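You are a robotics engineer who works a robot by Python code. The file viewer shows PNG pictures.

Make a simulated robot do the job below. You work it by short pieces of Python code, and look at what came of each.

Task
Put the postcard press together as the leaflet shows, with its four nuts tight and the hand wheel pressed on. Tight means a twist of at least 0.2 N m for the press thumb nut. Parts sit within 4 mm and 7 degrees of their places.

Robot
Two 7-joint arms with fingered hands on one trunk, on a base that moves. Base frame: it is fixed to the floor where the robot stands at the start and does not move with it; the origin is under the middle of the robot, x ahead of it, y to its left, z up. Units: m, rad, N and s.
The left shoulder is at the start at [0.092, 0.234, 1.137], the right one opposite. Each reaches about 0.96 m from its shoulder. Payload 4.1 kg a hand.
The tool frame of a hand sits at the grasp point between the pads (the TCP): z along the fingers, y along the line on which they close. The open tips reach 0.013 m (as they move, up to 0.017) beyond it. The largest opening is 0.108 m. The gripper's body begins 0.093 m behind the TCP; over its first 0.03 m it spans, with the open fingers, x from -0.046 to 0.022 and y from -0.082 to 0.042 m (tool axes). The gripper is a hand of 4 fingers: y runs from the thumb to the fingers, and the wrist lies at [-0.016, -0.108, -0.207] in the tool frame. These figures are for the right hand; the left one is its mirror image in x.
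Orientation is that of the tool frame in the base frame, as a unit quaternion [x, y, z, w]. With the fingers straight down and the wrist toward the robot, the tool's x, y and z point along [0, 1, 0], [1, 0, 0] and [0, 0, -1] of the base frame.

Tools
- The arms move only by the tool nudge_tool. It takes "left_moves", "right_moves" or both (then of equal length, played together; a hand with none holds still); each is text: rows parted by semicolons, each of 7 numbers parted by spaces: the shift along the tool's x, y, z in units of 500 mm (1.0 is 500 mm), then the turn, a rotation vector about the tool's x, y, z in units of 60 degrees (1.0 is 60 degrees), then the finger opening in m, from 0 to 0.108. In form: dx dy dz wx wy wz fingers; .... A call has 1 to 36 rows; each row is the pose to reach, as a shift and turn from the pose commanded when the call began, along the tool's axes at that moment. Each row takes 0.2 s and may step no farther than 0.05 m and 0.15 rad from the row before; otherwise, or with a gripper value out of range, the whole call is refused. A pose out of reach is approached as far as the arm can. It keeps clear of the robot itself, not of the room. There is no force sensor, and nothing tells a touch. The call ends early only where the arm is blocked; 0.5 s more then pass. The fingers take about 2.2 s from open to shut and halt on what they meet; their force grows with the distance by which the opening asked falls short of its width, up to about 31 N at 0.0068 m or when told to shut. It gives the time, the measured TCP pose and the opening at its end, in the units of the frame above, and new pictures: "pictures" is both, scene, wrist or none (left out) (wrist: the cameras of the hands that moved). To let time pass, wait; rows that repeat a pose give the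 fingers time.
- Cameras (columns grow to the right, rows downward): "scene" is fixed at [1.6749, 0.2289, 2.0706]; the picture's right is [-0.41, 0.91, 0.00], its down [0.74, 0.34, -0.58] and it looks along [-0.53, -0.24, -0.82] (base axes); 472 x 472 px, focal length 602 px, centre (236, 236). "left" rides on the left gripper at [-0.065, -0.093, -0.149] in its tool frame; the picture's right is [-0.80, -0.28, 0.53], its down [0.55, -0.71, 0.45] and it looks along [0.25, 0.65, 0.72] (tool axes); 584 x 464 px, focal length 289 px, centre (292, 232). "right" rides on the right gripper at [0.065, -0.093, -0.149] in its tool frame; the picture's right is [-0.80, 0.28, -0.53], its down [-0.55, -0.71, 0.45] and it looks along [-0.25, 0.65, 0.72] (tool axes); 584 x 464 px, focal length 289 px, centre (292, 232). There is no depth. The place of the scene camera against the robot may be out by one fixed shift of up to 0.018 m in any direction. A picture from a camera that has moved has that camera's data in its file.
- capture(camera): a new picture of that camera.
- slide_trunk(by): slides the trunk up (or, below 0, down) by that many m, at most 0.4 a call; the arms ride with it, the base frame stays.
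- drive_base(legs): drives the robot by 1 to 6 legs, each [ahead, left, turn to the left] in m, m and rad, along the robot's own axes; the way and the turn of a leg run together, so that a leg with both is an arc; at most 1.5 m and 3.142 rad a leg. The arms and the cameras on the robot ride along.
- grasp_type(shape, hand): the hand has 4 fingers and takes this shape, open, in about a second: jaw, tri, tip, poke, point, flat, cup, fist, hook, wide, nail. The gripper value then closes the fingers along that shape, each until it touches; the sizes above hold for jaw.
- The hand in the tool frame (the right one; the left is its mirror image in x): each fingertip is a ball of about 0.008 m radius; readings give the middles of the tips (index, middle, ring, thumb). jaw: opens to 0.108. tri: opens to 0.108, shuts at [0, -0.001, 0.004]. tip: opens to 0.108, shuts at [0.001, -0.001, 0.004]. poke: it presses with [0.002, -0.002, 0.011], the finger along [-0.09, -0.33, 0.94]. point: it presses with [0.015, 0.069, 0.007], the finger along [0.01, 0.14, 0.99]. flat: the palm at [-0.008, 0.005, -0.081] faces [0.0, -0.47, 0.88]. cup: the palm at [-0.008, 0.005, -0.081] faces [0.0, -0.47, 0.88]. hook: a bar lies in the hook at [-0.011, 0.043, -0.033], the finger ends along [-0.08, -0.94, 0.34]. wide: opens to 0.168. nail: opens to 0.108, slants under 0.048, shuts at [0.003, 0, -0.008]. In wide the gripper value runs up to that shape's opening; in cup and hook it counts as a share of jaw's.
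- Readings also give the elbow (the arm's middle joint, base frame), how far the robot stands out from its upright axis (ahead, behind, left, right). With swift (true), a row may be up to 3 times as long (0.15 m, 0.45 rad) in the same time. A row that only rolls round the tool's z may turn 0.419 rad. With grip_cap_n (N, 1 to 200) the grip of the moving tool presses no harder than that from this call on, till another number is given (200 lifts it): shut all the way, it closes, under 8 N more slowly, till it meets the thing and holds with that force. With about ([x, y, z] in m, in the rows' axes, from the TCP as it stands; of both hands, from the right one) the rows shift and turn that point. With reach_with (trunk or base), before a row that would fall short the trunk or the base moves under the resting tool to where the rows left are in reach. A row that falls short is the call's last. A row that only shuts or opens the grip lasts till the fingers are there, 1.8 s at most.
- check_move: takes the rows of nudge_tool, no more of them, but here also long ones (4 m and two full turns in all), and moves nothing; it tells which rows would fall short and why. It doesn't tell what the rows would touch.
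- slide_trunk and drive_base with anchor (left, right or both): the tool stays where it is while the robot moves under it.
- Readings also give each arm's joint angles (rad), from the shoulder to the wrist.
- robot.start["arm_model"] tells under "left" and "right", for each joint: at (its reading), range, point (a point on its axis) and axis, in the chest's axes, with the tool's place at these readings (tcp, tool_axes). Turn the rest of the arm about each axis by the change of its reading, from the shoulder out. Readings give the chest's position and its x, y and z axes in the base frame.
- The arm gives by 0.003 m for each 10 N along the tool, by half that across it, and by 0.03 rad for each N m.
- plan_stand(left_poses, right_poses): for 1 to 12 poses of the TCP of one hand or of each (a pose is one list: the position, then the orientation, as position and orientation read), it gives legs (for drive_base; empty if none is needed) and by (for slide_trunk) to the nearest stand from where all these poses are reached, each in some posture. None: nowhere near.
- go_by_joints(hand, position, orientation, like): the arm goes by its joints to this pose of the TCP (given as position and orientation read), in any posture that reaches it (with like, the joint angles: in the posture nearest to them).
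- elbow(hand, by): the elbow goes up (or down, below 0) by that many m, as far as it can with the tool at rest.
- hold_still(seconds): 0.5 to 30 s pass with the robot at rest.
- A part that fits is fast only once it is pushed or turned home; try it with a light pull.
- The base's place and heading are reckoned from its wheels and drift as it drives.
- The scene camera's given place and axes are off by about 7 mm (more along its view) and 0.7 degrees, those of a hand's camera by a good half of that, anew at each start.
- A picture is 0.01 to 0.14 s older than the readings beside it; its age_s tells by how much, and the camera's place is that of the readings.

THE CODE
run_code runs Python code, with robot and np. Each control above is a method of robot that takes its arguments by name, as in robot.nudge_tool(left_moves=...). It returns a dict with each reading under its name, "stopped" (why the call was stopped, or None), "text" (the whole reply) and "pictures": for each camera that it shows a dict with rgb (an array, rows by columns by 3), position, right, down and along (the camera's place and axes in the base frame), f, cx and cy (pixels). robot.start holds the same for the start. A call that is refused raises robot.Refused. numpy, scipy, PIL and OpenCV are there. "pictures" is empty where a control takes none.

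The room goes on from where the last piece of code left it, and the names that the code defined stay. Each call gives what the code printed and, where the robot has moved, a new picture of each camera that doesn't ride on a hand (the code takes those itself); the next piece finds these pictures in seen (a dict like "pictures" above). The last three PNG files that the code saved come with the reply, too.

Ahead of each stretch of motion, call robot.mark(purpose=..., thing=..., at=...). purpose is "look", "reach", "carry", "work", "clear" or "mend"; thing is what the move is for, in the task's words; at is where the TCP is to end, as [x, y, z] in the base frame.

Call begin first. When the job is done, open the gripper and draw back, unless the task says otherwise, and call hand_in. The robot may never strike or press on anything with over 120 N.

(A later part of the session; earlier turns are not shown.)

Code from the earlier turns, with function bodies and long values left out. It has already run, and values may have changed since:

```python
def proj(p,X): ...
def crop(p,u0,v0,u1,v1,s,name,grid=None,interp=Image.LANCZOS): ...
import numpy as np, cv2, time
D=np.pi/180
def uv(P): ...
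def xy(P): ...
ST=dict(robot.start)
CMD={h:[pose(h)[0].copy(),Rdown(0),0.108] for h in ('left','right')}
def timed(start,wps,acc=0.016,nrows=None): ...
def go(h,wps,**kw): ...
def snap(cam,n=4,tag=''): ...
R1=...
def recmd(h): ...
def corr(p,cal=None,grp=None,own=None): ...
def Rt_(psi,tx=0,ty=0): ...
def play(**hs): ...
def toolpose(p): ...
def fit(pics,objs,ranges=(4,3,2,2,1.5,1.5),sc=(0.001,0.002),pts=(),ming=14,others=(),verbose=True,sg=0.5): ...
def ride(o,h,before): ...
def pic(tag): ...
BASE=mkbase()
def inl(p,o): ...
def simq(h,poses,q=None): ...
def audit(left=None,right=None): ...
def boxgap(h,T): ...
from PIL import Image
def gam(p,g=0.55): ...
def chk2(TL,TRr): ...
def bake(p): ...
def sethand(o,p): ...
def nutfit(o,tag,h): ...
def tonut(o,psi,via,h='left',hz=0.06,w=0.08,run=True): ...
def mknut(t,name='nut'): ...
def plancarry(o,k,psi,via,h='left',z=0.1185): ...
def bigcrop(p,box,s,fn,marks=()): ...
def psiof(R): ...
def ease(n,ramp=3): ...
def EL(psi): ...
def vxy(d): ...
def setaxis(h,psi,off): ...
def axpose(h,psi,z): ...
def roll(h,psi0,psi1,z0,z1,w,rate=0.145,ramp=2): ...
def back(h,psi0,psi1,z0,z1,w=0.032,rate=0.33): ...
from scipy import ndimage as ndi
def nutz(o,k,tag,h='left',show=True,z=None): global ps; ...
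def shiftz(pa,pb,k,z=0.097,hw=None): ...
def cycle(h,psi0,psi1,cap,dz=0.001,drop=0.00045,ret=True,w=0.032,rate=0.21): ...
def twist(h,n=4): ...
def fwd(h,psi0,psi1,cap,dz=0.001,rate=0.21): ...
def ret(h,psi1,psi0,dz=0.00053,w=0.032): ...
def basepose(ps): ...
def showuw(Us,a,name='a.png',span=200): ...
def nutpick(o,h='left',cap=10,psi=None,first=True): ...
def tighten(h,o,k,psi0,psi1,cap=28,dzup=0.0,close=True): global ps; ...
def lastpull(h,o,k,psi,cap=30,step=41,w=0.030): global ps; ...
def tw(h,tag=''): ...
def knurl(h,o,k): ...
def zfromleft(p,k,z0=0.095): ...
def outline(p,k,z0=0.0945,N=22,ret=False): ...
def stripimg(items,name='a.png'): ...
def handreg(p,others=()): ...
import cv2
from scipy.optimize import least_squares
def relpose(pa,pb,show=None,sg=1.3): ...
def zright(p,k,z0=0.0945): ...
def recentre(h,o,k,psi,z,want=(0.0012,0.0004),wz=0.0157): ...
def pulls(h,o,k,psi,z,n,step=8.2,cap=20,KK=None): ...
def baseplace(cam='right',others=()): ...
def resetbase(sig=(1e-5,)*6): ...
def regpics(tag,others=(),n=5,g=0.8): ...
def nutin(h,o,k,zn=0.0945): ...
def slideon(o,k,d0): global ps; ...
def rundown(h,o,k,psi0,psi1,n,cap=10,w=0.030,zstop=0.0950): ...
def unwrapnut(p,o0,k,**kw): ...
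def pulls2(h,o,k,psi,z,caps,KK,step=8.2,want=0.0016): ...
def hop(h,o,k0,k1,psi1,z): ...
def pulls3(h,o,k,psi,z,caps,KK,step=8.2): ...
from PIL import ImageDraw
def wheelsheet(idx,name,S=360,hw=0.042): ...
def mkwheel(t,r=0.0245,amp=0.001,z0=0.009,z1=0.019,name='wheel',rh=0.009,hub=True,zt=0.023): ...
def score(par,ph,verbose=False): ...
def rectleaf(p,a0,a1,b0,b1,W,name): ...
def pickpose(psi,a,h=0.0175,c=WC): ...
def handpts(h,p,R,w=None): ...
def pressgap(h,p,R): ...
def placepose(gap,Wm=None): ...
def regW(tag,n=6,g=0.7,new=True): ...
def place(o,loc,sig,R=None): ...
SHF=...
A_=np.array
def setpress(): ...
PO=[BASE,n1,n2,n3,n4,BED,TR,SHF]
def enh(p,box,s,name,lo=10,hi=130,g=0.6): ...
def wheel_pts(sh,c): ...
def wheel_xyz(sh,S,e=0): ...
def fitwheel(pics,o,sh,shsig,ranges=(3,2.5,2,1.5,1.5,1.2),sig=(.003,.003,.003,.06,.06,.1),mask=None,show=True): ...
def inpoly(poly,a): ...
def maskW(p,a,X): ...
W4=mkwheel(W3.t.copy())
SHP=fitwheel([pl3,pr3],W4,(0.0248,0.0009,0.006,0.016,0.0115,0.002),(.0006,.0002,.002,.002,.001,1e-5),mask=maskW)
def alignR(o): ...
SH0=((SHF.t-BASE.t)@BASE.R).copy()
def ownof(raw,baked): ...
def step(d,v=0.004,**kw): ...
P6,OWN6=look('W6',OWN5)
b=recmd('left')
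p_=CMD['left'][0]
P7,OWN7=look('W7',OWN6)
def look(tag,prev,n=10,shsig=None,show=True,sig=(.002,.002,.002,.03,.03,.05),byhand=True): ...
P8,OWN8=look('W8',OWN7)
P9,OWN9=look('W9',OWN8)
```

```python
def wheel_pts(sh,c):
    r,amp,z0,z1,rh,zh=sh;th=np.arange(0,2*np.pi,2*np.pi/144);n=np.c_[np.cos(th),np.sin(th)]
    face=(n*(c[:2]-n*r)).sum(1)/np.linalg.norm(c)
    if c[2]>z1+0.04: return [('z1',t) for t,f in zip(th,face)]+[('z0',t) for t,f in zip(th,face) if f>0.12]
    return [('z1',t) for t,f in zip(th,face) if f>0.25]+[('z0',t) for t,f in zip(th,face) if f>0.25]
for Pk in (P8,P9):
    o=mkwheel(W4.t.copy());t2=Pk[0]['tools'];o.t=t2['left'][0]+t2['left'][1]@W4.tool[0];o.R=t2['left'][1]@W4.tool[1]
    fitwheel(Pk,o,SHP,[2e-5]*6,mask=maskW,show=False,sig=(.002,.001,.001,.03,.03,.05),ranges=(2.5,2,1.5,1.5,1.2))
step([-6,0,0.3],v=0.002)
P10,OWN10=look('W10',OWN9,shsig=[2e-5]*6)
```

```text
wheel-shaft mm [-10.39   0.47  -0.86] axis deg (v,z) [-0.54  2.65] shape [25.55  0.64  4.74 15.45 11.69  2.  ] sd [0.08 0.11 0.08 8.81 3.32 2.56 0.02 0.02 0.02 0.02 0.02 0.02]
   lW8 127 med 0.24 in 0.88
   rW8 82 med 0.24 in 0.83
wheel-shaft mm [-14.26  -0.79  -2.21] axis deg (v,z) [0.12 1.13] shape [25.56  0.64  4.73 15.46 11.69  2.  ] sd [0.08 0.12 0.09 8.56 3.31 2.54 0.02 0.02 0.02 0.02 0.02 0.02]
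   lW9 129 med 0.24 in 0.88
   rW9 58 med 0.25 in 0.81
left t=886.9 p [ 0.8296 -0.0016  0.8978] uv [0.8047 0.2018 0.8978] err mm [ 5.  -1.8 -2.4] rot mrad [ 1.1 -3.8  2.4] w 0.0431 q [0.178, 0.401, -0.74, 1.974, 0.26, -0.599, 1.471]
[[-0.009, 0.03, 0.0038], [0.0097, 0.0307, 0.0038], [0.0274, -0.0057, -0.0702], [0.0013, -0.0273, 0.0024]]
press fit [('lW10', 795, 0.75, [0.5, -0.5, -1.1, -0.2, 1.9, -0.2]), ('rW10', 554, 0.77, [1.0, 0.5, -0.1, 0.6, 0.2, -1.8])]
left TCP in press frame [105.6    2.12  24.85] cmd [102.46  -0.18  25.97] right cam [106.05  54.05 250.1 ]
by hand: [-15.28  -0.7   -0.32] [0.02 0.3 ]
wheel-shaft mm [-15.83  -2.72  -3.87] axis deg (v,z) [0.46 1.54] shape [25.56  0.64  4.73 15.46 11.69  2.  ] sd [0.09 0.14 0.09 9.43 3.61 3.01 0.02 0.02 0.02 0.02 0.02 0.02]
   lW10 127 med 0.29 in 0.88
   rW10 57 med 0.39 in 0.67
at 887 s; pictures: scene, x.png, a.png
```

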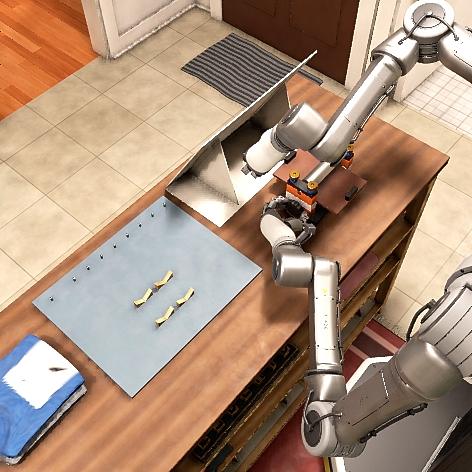

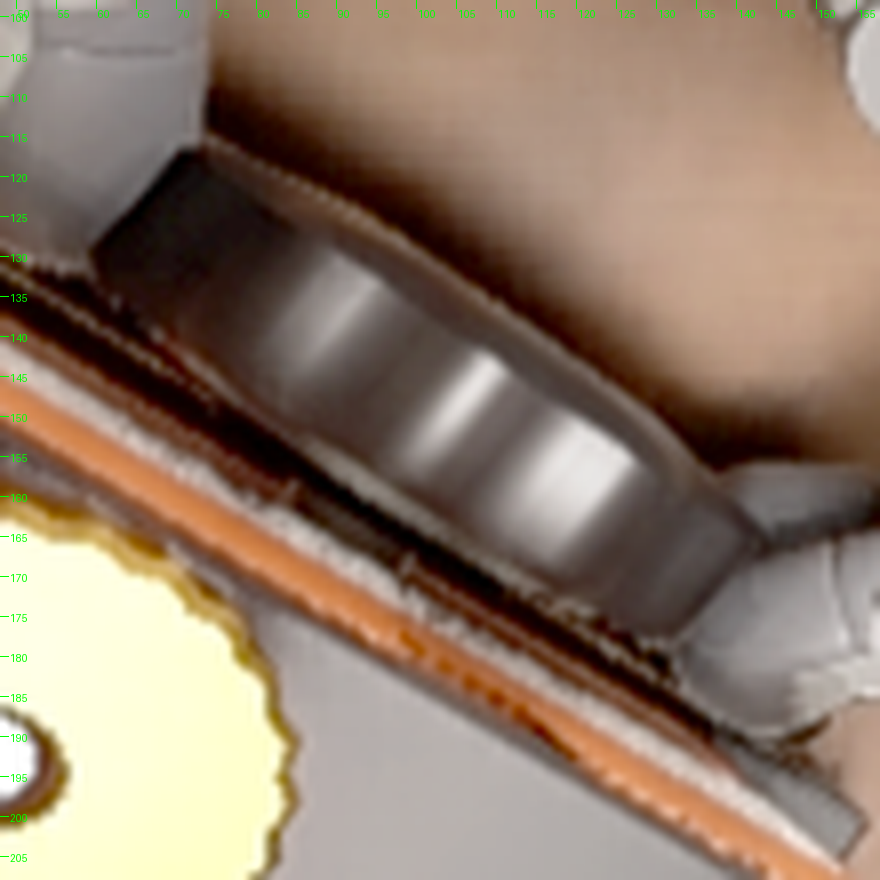

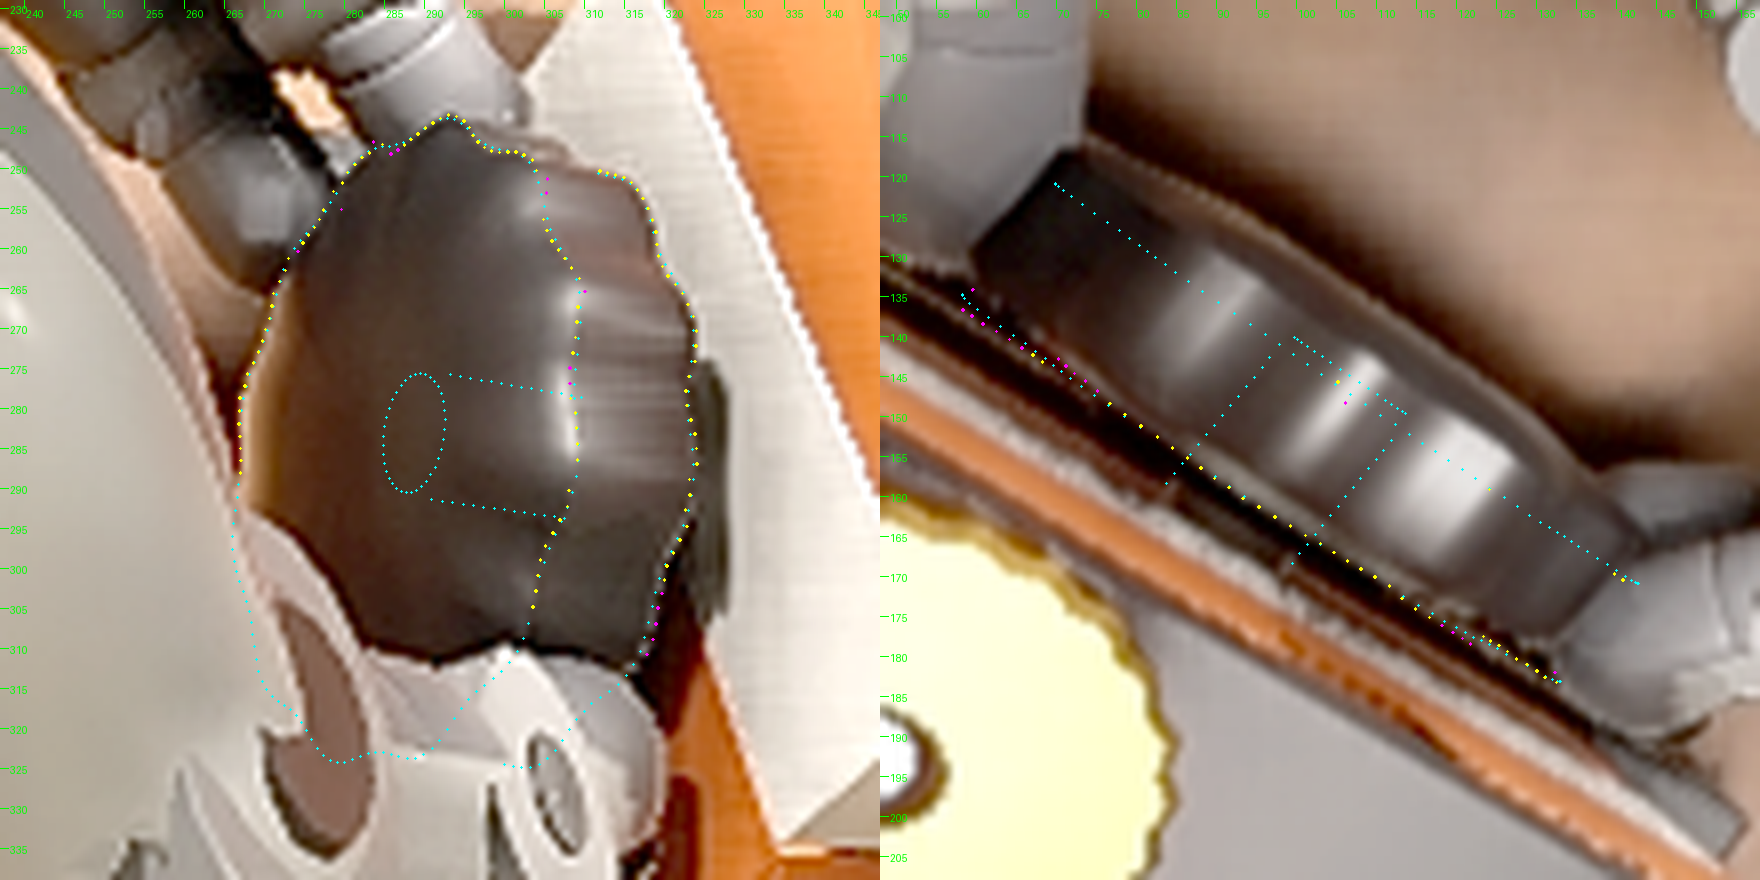

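```python
def depthprof(Pk,name=None):
    """rectified right picture in the plane through the shaft axis facing the camera: columns = u, rows = across"""
    c=corr(Pk[1]);ax=BASE.W(A_([0.1,0,SH0[2]]));d=(c['position']-ax)@BASE.R;d[0]=0;d/=np.linalg.norm(d);s=np.cross(d,[1,0,0])
    U=np.arange(0.080,0.125,0.0001);V=np.arange(-0.04,0.04,0.0001);X=A_([0,SH0[1],SH0[2]])+U[None,:,None]*A_([1,0,0])+V[:,None,None]*s
    q=proj(c,BASE.W(X.reshape(-1,3))).reshape(len(V),len(U),2)-.5
    im=cv2.remap(Pk[1]['rgb'].astype(np.float32),q[...,0].astype(np.float32),q[...,1].astype(np.float32),cv2.INTER_CUBIC)
    g=im[370:430].mean(0);gr=np.linalg.norm(np.gradient(ndi.gaussian_filter1d(g,2,axis=0),axis=0),axis=1)
    pk=[(round(U[i]*1000,1),round(float(gr[i]),1)) for i in range(1,len(U)-1) if gr[i]>gr[i-1] and gr[i]>=gr[i+1] and gr[i]>1.2]
    I=Image.fromarray(np.clip(im,0,255).astype(np.uint8));dr=ImageDraw.Draw(I)
    for u in range(85,125,5): dr.line([((u-80)*10,0),((u-80)*10,12)],fill=(0,255,0));dr.text(((u-80)*10+2,12),str(u),fill=(0,255,0))
    return np.array(I),pk
ims=[]
for Pk in (P7,P8,P9,P10):
    im,pk=depthprof(Pk);ims.append(im);print(Pk[1]['tag'],[(float(a),b) for a,b in pk])
Image.fromarray(np.hstack(ims)).save('b.png')
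```

```text
rW7 [(81.9, 6.7), (83.5, 12.5), (84.5, 3.0), (86.6, 11.3), (88.5, 18.5), (90.5, 1.7), (91.2, 1.3), (92.4, 7.9), (96.4, 2.0), (101.6, 2.2), (102.4, 1.4), (104.2, 12.9), (106.0, 2.2), (107.9, 2.5), (109.7, 1.2), (119.7, 10.6), (122.2, 4.8), (123.2, 7.3), (124.4, 2.9)]
rW8 [(80.6, 1.4), (81.9, 6.7), (83.5, 11.9), (84.6, 4.1), (86.6, 10.6), (88.6, 18.6), (89.9, 1.6), (93.5, 1.9), (95.7, 4.0), (97.0, 4.1), (98.3, 1.9), (100.0, 1.5), (102.0, 1.4), (110.5, 10.6), (113.8, 4.3), (114.9, 11.3), (116.1, 3.0), (118.0, 3.6)]
rW9 [(81.8, 7.1), (83.4, 12.8), (84.4, 4.4), (86.5, 9.8), (88.5, 17.5), (89.8, 2.5), (91.3, 7.9), (93.0, 16.0), (94.9, 8.7), (96.7, 2.6), (98.5, 1.8), (99.5, 1.7), (108.4, 10.5), (111.3, 4.9), (112.5, 11.8), (113.7, 2.6), (116.3, 3.2), (118.1, 2.7)]
rW10 [(81.5, 6.5), (83.1, 11.5), (84.4, 3.1), (86.4, 10.5), (88.5, 17.6), (89.8, 2.5), (91.1, 6.7), (92.8, 15.6), (94.6, 9.4), (96.0, 2.7), (98.6, 1.7), (99.5, 1.7), (101.5, 1.2), (108.1, 10.6), (111.0, 5.2), (112.3, 12.3), (113.5, 2.8), (115.6, 3.2)]
at 887 s; pictures: b.png
```

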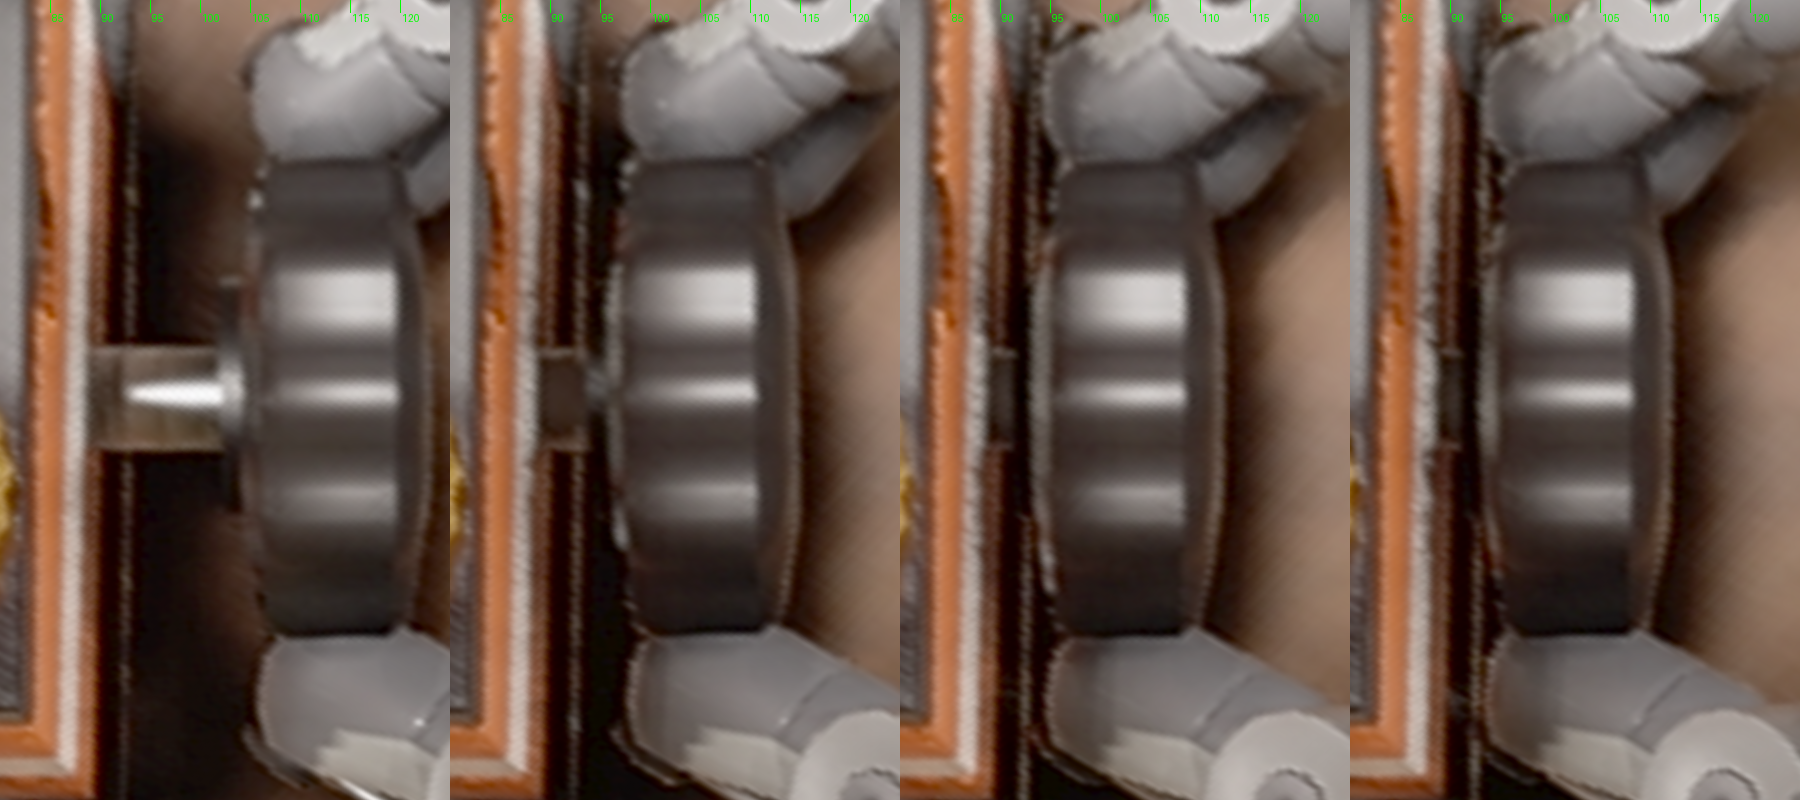

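```python
step([10,0,-0.2],v=0.003)
P11,OWN11=look('W11',OWN10,shsig=[2e-5]*6,show=False)
ims=[]
for Pk in (P10,P11):
    im,pk=depthprof(Pk);ims.append(im);print(Pk[1]['tag'],[(float(a),b) for a,b in pk if b>4])
Image.fromarray(np.hstack(ims)).save('b.png')
```

```text
left t=888.2 p [ 0.832  -0.0026  0.8992] uv [0.8073 0.2014 0.8992] err mm [-2.4 -0.4 -0.8] rot mrad [ 1.9 -1.  -0.4] w 0.0429 q [0.176, 0.415, -0.737, 1.977, 0.276, -0.588, 1.47]
[[-0.0098, 0.0293, 0.004], [0.0097, 0.0307, 0.0038], [0.0274, -0.0057, -0.0702], [0.0013, -0.0285, 0.0014]]
press fit [('lW11', 798, 0.78, [0.1, -1.4, 0.8, 0.5, -0.7, 0.5]), ('rW11', 551, 0.81, [-0.8, 0.6, 0.8, -3.0, -1.7, -0.5])]
left TCP in press frame [107.83   2.17  25.21] cmd [112.46  -0.18  25.77] right cam [104.2   54.41 251.12]
by hand: [-13.07  -0.62   0.11] [-0.12  0.05]
wheel-shaft mm [-13.4   -0.73  -1.76] axis deg (v,z) [-0.13  1.18] shape [25.56  0.64  4.74 15.46 11.69  2.  ] sd [0.08 0.12 0.09 9.06 3.37 2.55 0.02 0.02 0.02 0.02 0.02 0.02]
   lW11 125 med 0.26 in 0.93
   rW11 59 med 0.33 in 0.76
rW10 [(81.5, 6.5), (83.1, 11.5), (86.4, 10.5), (88.5, 17.6), (91.0, 6.7), (92.8, 15.5), (94.6, 9.4), (108.1, 10.6), (111.0, 5.2), (112.3, 12.3)]
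rW11 [(82.2, 6.8), (83.8, 11.3), (86.7, 9.5), (88.5, 17.2), (92.3, 6.4), (94.0, 14.2), (96.0, 7.2), (109.6, 10.1), (112.3, 5.0), (113.5, 11.3)]
at 888 s; pictures: scene, b.png
```

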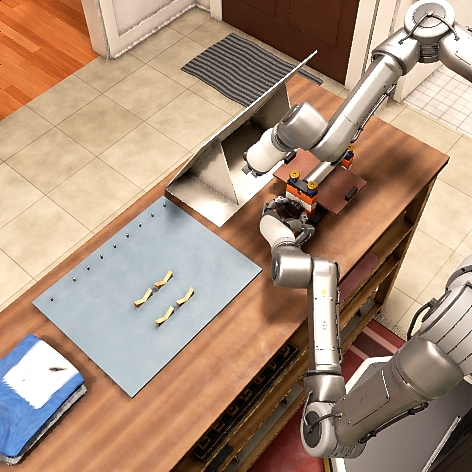

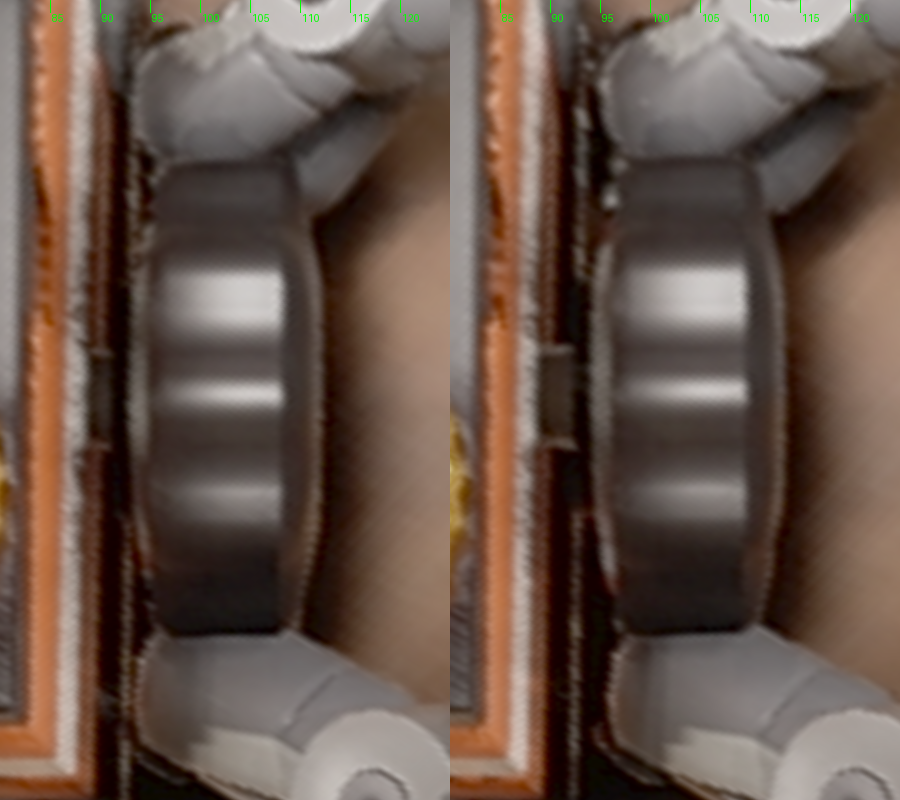

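```python
def shiftof(pa,pb,box,sg=0.8):
    G=lambda p:ndi.gaussian_filter(p['rgb'].astype(float).mean(2),sg)
    A,B=G(pa),G(pb);u0,v0,u1,v1=box;V,U=np.mgrid[v0:v1,u0:u1];a=A[V,U];Bs=ndi.spline_filter(B)
    r=least_squares(lambda x:(ndi.map_coordinates(Bs,[V+x[1],U+x[0]],order=3,prefilter=False,mode='nearest')*(1+x[2])-a).ravel(),np.zeros(3),loss='soft_l1',f_scale=3)
    return r.x[:2]
c=corr(P8[1]);ref=pic('rW7')
feat={'nutF':((0,155,90,225),(.0777,.026,.111)),'nutB':((135,228,190,272),(.0777,-.026,.111)),'bedcorner':((186,252,206,282),(.0655,-.1,.046)),'handle':((120,305,178,372),(0,-.095,.06)),'toproller':((85,228,110,262),(.058,-.015,.07)),'framecorner':((8,115,35,140),(.0887,.038,.03)),'basecorner':((148,192,160,206),(.093,-.06,0)),'standcorner':((275,108,300,135),(.25,-.12,-.01)),'stand2':((25,440,60,462),(-.15,-.12,-.01))}
for k,(box,X) in feat.items():
    X=BASE.W(A_(X));J=np.stack([proj(c,X+BASE.R[:,i]*1e-3)-proj(c,X) for i in(0,1)],1)
    print(k.ljust(12),[np.linalg.solve(J,shiftof(ref,pic('r'+t),box)).round(2).tolist() for t in('W8','W9','W10','W11')])
```

```text
nutF         [[-0.19, 0.04], [-0.44, -0.08], [-1.19, -0.01], [0.55, 0.06]]
nutB         [[-0.16, 0.04], [-0.46, -0.05], [-1.21, -0.08], [0.59, 0.05]]
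bedcorner    [[-0.24, -0.11], [-1.0, -0.28], [-1.89, -0.37], [0.53, -0.47]]
handle       [[-0.38, -0.07], [-1.1, -0.04], [-1.95, -0.06], [0.41, 0.03]]
toproller    [[-0.23, 0.01], [-0.48, -0.14], [-1.32, -0.14], [0.57, 0.04]]
framecorner  [[-0.29, 0.04], [-0.55, -0.06], [-1.34, -0.02], [0.42, 0.05]]
basecorner   [[-0.28, -0.04], [-0.56, -0.11], [-1.37, -0.19], [0.68, -0.01]]
standcorner  [[-0.09, -0.04], [-0.36, -0.1], [-0.82, -0.31], [0.67, 0.14]]
stand2       [[-0.21, 0.02], [-0.31, 0.05], [-0.99, 0.2], [0.61, -0.13]]
at 888 s; pictures: none, as the robot has not moved
```

```python
step([3,0,0],v=0.002)
P12,OWN12=look('W12',OWN11,shsig=[2e-5]*6,show=False)
ims=[]
for Pk in (P10,P11,P12):
    im,pk=depthprof(Pk);ims.append(im);print(Pk[1]['tag'],[(float(a),b) for a,b in pk if b>4])
Image.fromarray(np.hstack(ims)).save('b.png')
def shifts(tags):
    for k,(box,X) in feat.items():
        X=BASE.W(A_(X));J=np.stack([proj(c,X+BASE.R[:,i]*1e-3)-proj(c,X) for i in(0,1)],1)
        print(k.ljust(12),[np.linalg.solve(J,shiftof(ref,pic('r'+t),box)).round(2).tolist() for t in tags])
shifts(('W10','W11','W12'))
```

```text
left t=889.1 p [ 0.8332 -0.0014  0.8985] uv [0.8081 0.2028 0.8985] err mm [-4.1  1.5 -1.5] rot mrad [ 1.9 -1.  -0.4] w 0.0427 q [0.175, 0.419, -0.735, 1.977, 0.278, -0.583, 1.468]
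[[-0.0098, 0.0293, 0.004], [0.0097, 0.0307, 0.0038], [0.0274, -0.0057, -0.0702], [0.0014, -0.0266, 0.0021]]
press fit [('lW12', 798, 0.77, [0.9, 1.1, -0.9, 0.0, -0.7, -1.5]), ('rW12', 548, 0.82, [-0.0, -0.4, -0.6, 1.8, 0.2, -0.0])]
left TCP in press frame [108.96   2.47  24.88] cmd [115.46  -0.18  25.77] right cam [104.28  53.89 250.43]
by hand: [-11.94  -0.32  -0.2 ] [-0.14 -0.03]
wheel-shaft mm [-11.6    0.54  -0.59] axis deg (v,z) [-0.02  0.46] shape [25.55  0.64  4.75 15.45 11.69  2.  ] sd [0.08 0.12 0.08 9.64 3.24 2.7  0.02 0.02 0.02 0.02 0.02 0.02]
   lW12 123 med 0.27 in 0.84
   rW12 78 med 0.22 in 0.82
rW10 [(81.5, 6.5), (83.1, 11.5), (86.4, 10.5), (88.5, 17.6), (91.1, 6.7), (92.8, 15.5), (94.6, 9.4), (108.1, 10.6), (111.0, 5.2), (112.3, 12.3)]
rW11 [(82.2, 6.8), (83.8, 11.3), (86.7, 9.5), (88.5, 17.2), (92.3, 6.4), (94.0, 14.2), (96.0, 7.2), (109.6, 10.1), (112.3, 5.0), (113.5, 11.3)]
rW12 [(82.2, 7.5), (83.7, 12.1), (86.7, 10.0), (88.6, 18.9), (94.7, 10.2), (96.7, 6.5), (110.3, 9.9), (112.9, 5.1), (114.1, 11.7)]
nutF         [[-1.19, -0.01], [0.55, 0.06], [0.47, 0.16]]
nutB         [[-1.21, -0.08], [0.59, 0.05], [0.52, 0.1]]
bedcorner    [[-1.89, -0.37], [0.53, -0.47], [0.9, -0.2]]
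handle       [[-1.95, -0.06], [0.41, 0.03], [0.74, 0.1]]
toproller    [[-1.32, -0.14], [0.57, 0.04], [0.48, 0.1]]
framecorner  [[-1.34, -0.02], [0.42, 0.05], [0.35, 0.14]]
basecorner   [[-1.37, -0.19], [0.68, -0.01], [0.57, 0.2]]
standcorner  [[-0.82, -0.31], [0.67, 0.14], [0.61, 0.12]]
stand2       [[-0.99, 0.2], [0.61, -0.13], [0.18, -0.08]]
at 889 s; pictures: scene, b.png
```

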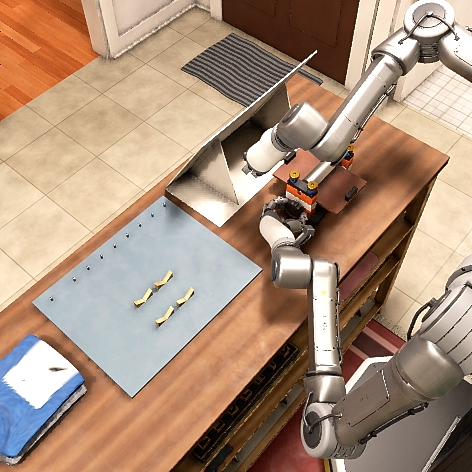

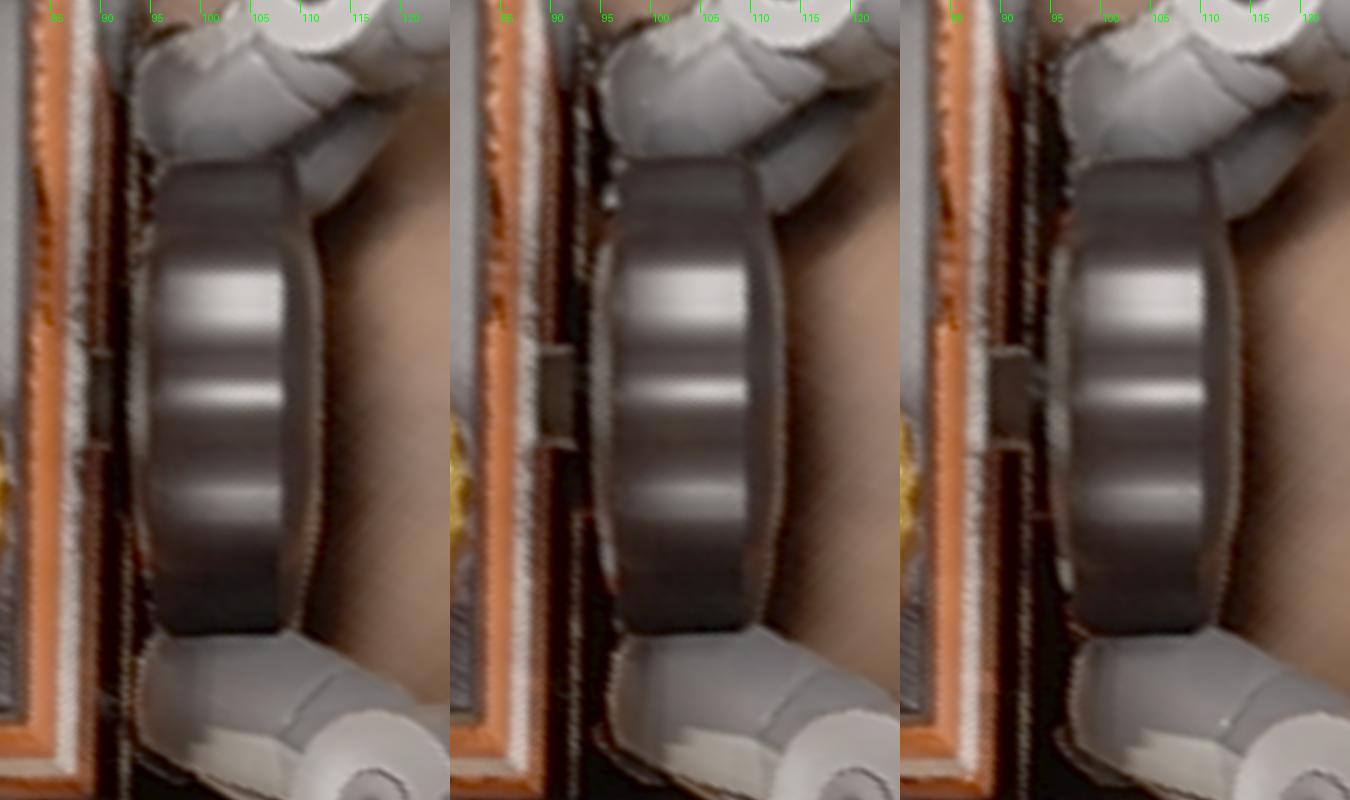

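```python
step([-16.5,0,0.4],v=0.003,grip_cap_n=24)
P13,OWN13=look('W13',OWN12,shsig=[2e-5]*6,show=False)
ims=[]
for Pk in (P10,P12,P13):
    im,pk=depthprof(Pk);ims.append(im);print(Pk[1]['tag'],[(float(a),b) for a,b in pk if b>4])
Image.fromarray(np.hstack(ims)).save('b.png')
shifts(('W10','W12','W13'))
```

```text
left t=890.8 p [ 0.8293 -0.0012  0.8989] uv [0.8043 0.2021 0.8989] err mm [ 8.1 -2.2 -1.5] rot mrad [ 1.6 -3.8  6.9] w 0.0405 q [0.176, 0.394, -0.737, 1.974, 0.257, -0.606, 1.468]
[[-0.0089, 0.029, 0.0039], [0.0099, 0.0308, 0.0038], [0.0274, -0.0057, -0.0702], [0.0014, -0.0266, 0.0021]]
press fit [('lW13', 797, 0.76, [0.7, -0.3, 1.7, -2.4, -0.6, 1.0]), ('rW13', 542, 0.77, [1.3, 0.9, 0.1, 1.3, 1.0, 1.6])]
left TCP in press frame [105.04   2.02  25.06] cmd [98.96 -0.18 26.17] right cam [107.11  54.41 251.18]
by hand: [-15.83  -0.84  -0.12] [0.17 0.36]
wheel-shaft mm [-16.03  -2.82  -3.83] axis deg (v,z) [0.79 1.15] shape [25.56  0.64  4.73 15.46 11.69  2.  ] sd [0.08 0.13 0.09 9.22 3.55 2.74 0.02 0.02 0.02 0.02 0.02 0.02]
   lW13 127 med 0.31 in 0.84
   rW13 54 med 0.19 in 0.70
rW10 [(81.5, 6.5), (83.1, 11.5), (86.4, 10.5), (88.5, 17.6), (91.1, 6.7), (92.8, 15.6), (94.6, 9.4), (108.1, 10.6), (111.0, 5.2), (112.3, 12.3)]
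rW12 [(82.2, 7.5), (83.7, 12.2), (86.7, 10.0), (88.6, 18.9), (94.7, 10.2), (96.7, 6.5), (110.3, 10.0), (112.9, 5.1), (114.1, 11.7)]
rW13 [(80.9, 4.7), (82.8, 12.3), (86.3, 8.8), (88.4, 14.7), (90.9, 6.6), (92.7, 14.1), (94.4, 8.5), (108.0, 10.7), (110.9, 5.3), (112.2, 12.6)]
nutF         [[-1.19, -0.01], [0.47, 0.16], [-2.08, -0.02]]
nutB         [[-1.21, -0.08], [0.52, 0.1], [-2.12, 0.01]]
bedcorner    [[-1.89, -0.37], [0.9, -0.2], [-2.84, 0.12]]
handle       [[-1.95, -0.06], [0.74, 0.1], [-2.85, 0.46]]
toproller    [[-1.32, -0.14], [0.48, 0.1], [-2.3, -0.07]]
framecorner  [[-1.34, -0.02], [0.35, 0.14], [-2.2, -0.03]]
basecorner   [[-1.37, -0.19], [0.57, 0.2], [-2.51, -0.15]]
standcorner  [[-0.82, -0.31], [0.61, 0.12], [-1.94, -0.37]]
stand2       [[-0.99, 0.2], [0.18, -0.08], [-1.63, 0.58]]
at 891 s; pictures: scene, b.png
```

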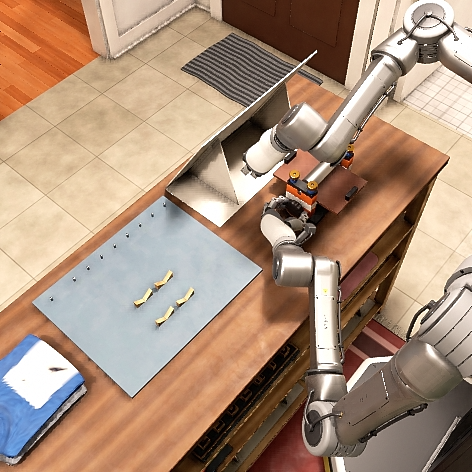

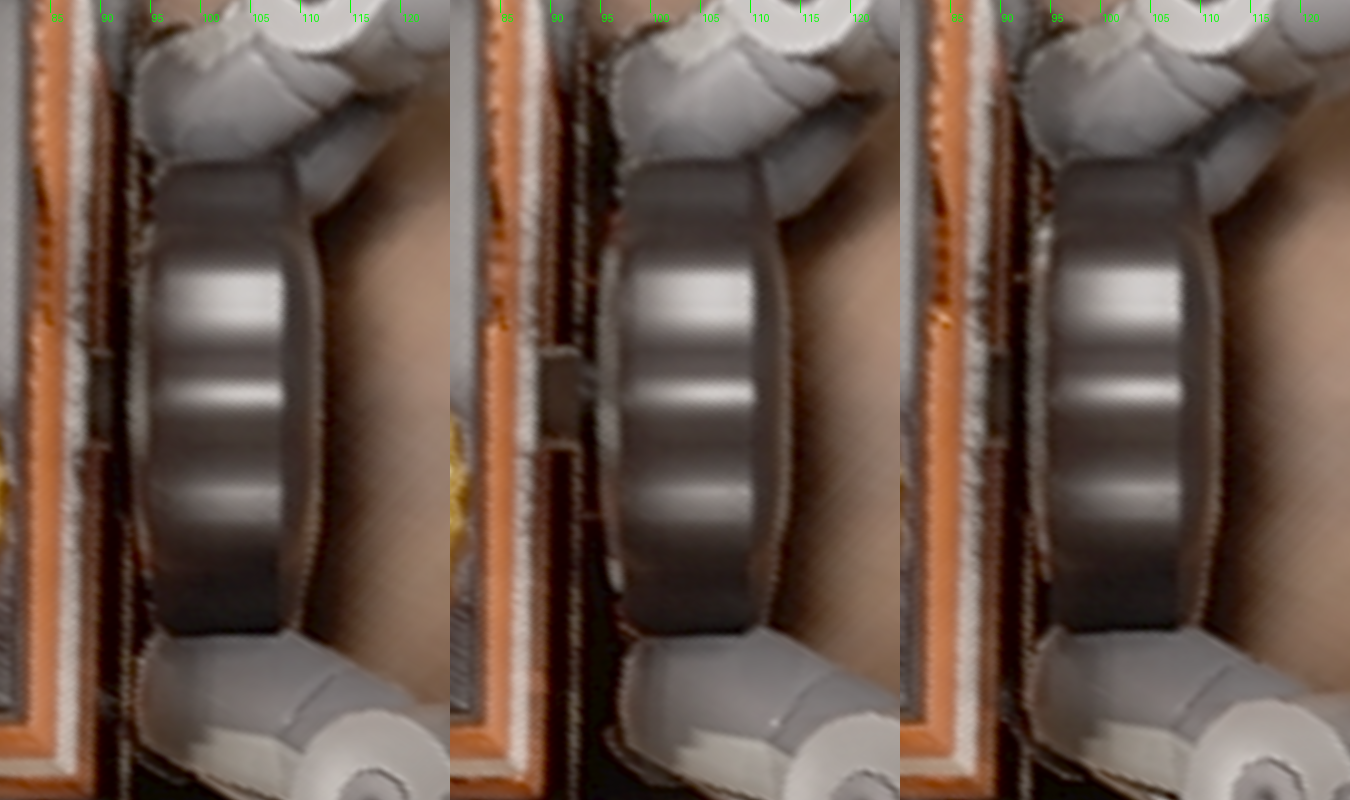

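```python
# rectify the leaflet's 'from above' drawing by its four nuts (pixel places read from the enlarged crop: x/4, 280+y/4)
g=R1['rgb'].astype(np.float32);nutpx=[]
for x,y in ((685,219),(699,277),(843,103),(851,157)):
    u0,v0=x/4,280+y/4
    for it in range(3):
        V,U=np.mgrid[int(v0)-6:int(v0)+7,int(u0)-6:int(u0)+7];a=g[V,U];w=np.clip(a[...,0]-a[...,2]-35,0,None)*(a[...,1]>0.55*a[...,0])*(np.hypot(U+.5-u0,V+.5-v0)<5.5)
        u0,v0=((U+.5)*w).sum()/w.sum(),((V+.5)*w).sum()/w.sum()
    nutpx.append((u0,v0))
print(np.round(nutpx,2))
mm=np.array([(-77.7,-26),(-77.7,26),(77.7,-26),(77.7,26)],np.float32);s=4;Hm=cv2.getPerspectiveTransform((mm+[130,130]).astype(np.float32)*s,(np.array(nutpx)-.5).astype(np.float32))
im=cv2.warpPerspective(R1['rgb'],Hm,(260*s,260*s),flags=cv2.INTER_LANCZOS4|cv2.WARP_INVERSE_MAP);I=Image.fromarray((255*(im/255.)**.7).astype(np.uint8));d=ImageDraw.Draw(I)
for u in (-93,-88.7,-65.5,65.5,88.7,93,97.6,108.4,113.2): d.line([((u+130)*s,(130+32)*s),((u+130)*s,(130+45)*s)],fill=(0,255,0));d.line([((u+130)*s,(130-32)*s),((u+130)*s,(130-45)*s)],fill=(0,255,0))
for v in (-100,100,-25.6,25.6): d.line([(240*s,(130+v)*s),(255*s,(130+v)*s)],fill=(0,255,255));d.line([(50*s,(130+v)*s),(60*s,(130+v)*s)],fill=(0,255,255))
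I.save('a.png')
for v in (-18,0,18):
    pr_=im[(130+v-2)*s:(130+v+2)*s].astype(float).mean((0,2));u=np.arange(260*s)/s-130;k=(u>84)&(u<122);th=(pr_[u>120].mean()+pr_[k].min())/2;b=pr_[k]<th;print(v,u[k][1:][b[1:]!=b[:-1]])
```

```text
[[171.36 334.8 ]
 [174.84 349.71]
 [210.77 305.88]
 [212.94 319.43]]
-18 [ 89.75  98.   109.75]
0 [ 88.75  92.25 111.25]
18 [ 92.5   95.75 111.25]
at 891 s; pictures: a.png
```

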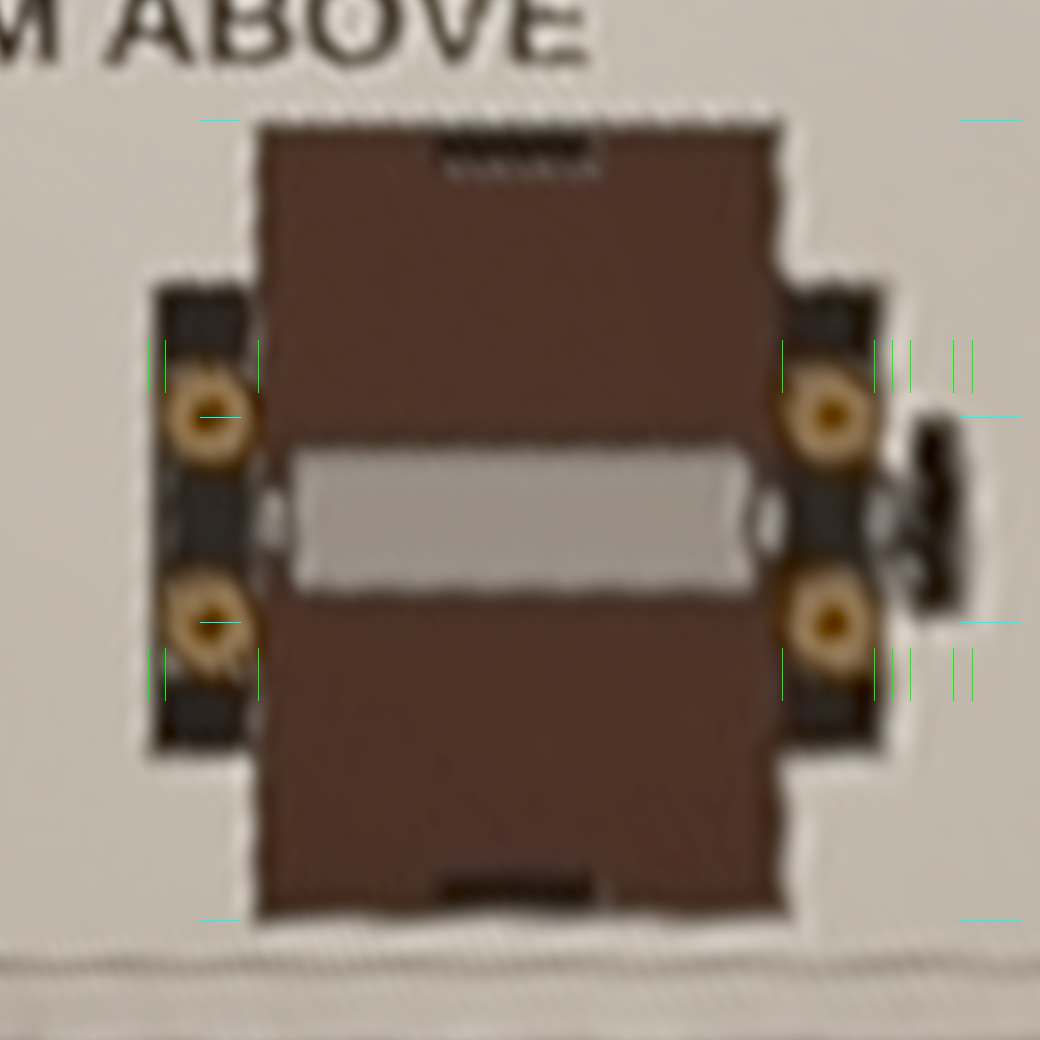

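```python
pl0,Rl0,_=CMD['left'];pn=pl0+BASE.R@[0.0105,0,-0.0004]
T1=timed(CMD['left'],[dict(p=pn,v=0.005)])+[(pn,Rl0,0.0),(pn,Rl0,0.064),(pn,Rl0,0.064)]
T2=timed([pn,Rl0,0.064],[dict(p=pn+BASE.R@[0.04,0,0.006],v=0.02,r=0.015),dict(p=xy([0.95,0.22,1.03]),R=Rt_(-95,0,-50),w=0.08,v=0.035,om=0.08)])
pr0,Rr0,wr0=CMD['right']
T3=timed(CMD['right'],[dict(p=pr0+vxy([-0.02,0.03,0.055]),v=0.025,r=0.025),dict(p=xy([0.56,0.20,1.13]),R=Rt_(-20,15,-20),w=0.08,v=0.035,om=0.08)],nrows=len(T2))
TLf=T1+T2;TRf=[(pr0,Rr0,wr0)]*len(T1)+T3
audit(TLf,TRf);okk=chk2(TLf,TRf)
print('right press gap',np.round([pressgap('right',p,R)[0] for p,R,w in T3],3),boxgap('right',T3),'left',np.round([pressgap('left',p,R) for p,R,w in T2],3).tolist())
print([uv(x[2][3]).round(2).tolist() for x in simq('left',T2)][::3])
```

```text
left ik err 0.0001 margin 0.19 end q [ 0.47  1.09 -0.74  2.32  0.79 -0.68  1.49] leaflet gap 0.084
right ik err 0.0001 margin 0.19 end q [ 1.47  1.47 -1.36  2.32  1.47 -1.   -0.12] leaflet gap 0.055
arm gap 0.070
17 rows every row is in reach

right press gap [0.058 0.053 0.056 0.063 0.069 0.078 0.088 0.099 0.11  0.118 0.122] 0.05708897580063639 left [[0.011, 0.014], [0.028, 0.017], [0.048, 0.027], [0.067, 0.053], [0.086, 0.077], [0.104, 0.101], [0.125, 0.125], [0.141, 0.141], [0.148, 0.147]]
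[[1.2, 0.6, 0.92], [1.27, 0.58, 0.96], [1.36, 0.54, 1.06]]
at 891 s; pictures: scene
```

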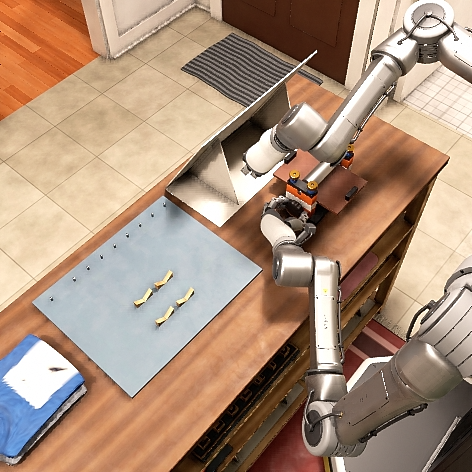

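```python
robot.mark(purpose='clear',thing='hand wheel',at=[float(x) for x in T2[-1][0]])
play(left=T1)
pRel=snap('right',6,'rRel')
play(left=T2,right=T3)
print(ST['left_width'],ST['right_width'],uv(ST['left_elbow']))
pl=snap('left',8,'lEnd');pr=snap('right',8,'rEnd');ps=snap('scene',8,'sEnd')
Image.fromarray(gam(pl,0.8)['rgb']).resize((1168,928),Image.LANCZOS).save('a.png');Image.fromarray(gam(pr,0.8)['rgb']).resize((1168,928),Image.LANCZOS).save('b.png')
crop(ps,240,110,400,250,6,'c.png')
```

```text
left t=893.2 p [ 0.8303 -0.0006  0.8995] uv [0.8051 0.2029 0.8995] err mm [-1.2  0.9 -0.5] rot mrad [-0.8 -0.8 -1. ] w 0.065 q [0.175, 0.408, -0.735, 1.977, 0.274, -0.592, 1.464]
left t=896.6 p [ 0.9744 -0.0216  1.0292] uv [0.95   0.2179 1.0292] err mm [-0.5 -2.1 -0.8] rot mrad [ 5.9  1.9 -0.3] w 0.0813 q [0.426, 1.063, -0.677, 2.32, 0.833, -0.714, 1.429]
right t=896.6 p [0.5934 0.0569 1.1303] uv [0.5614 0.2006 1.1303] err mm [1.5 0.2 0.3] rot mrad [-1.9 -1.7 -2. ] w 0.0815 q [1.471, 1.464, -1.346, 2.328, 1.463, -1.014, -0.103]
0.0813 0.0815 [1.3718 0.5279 1.0942]
at 897 s; pictures: scene, a.png, b.png, c.png
```

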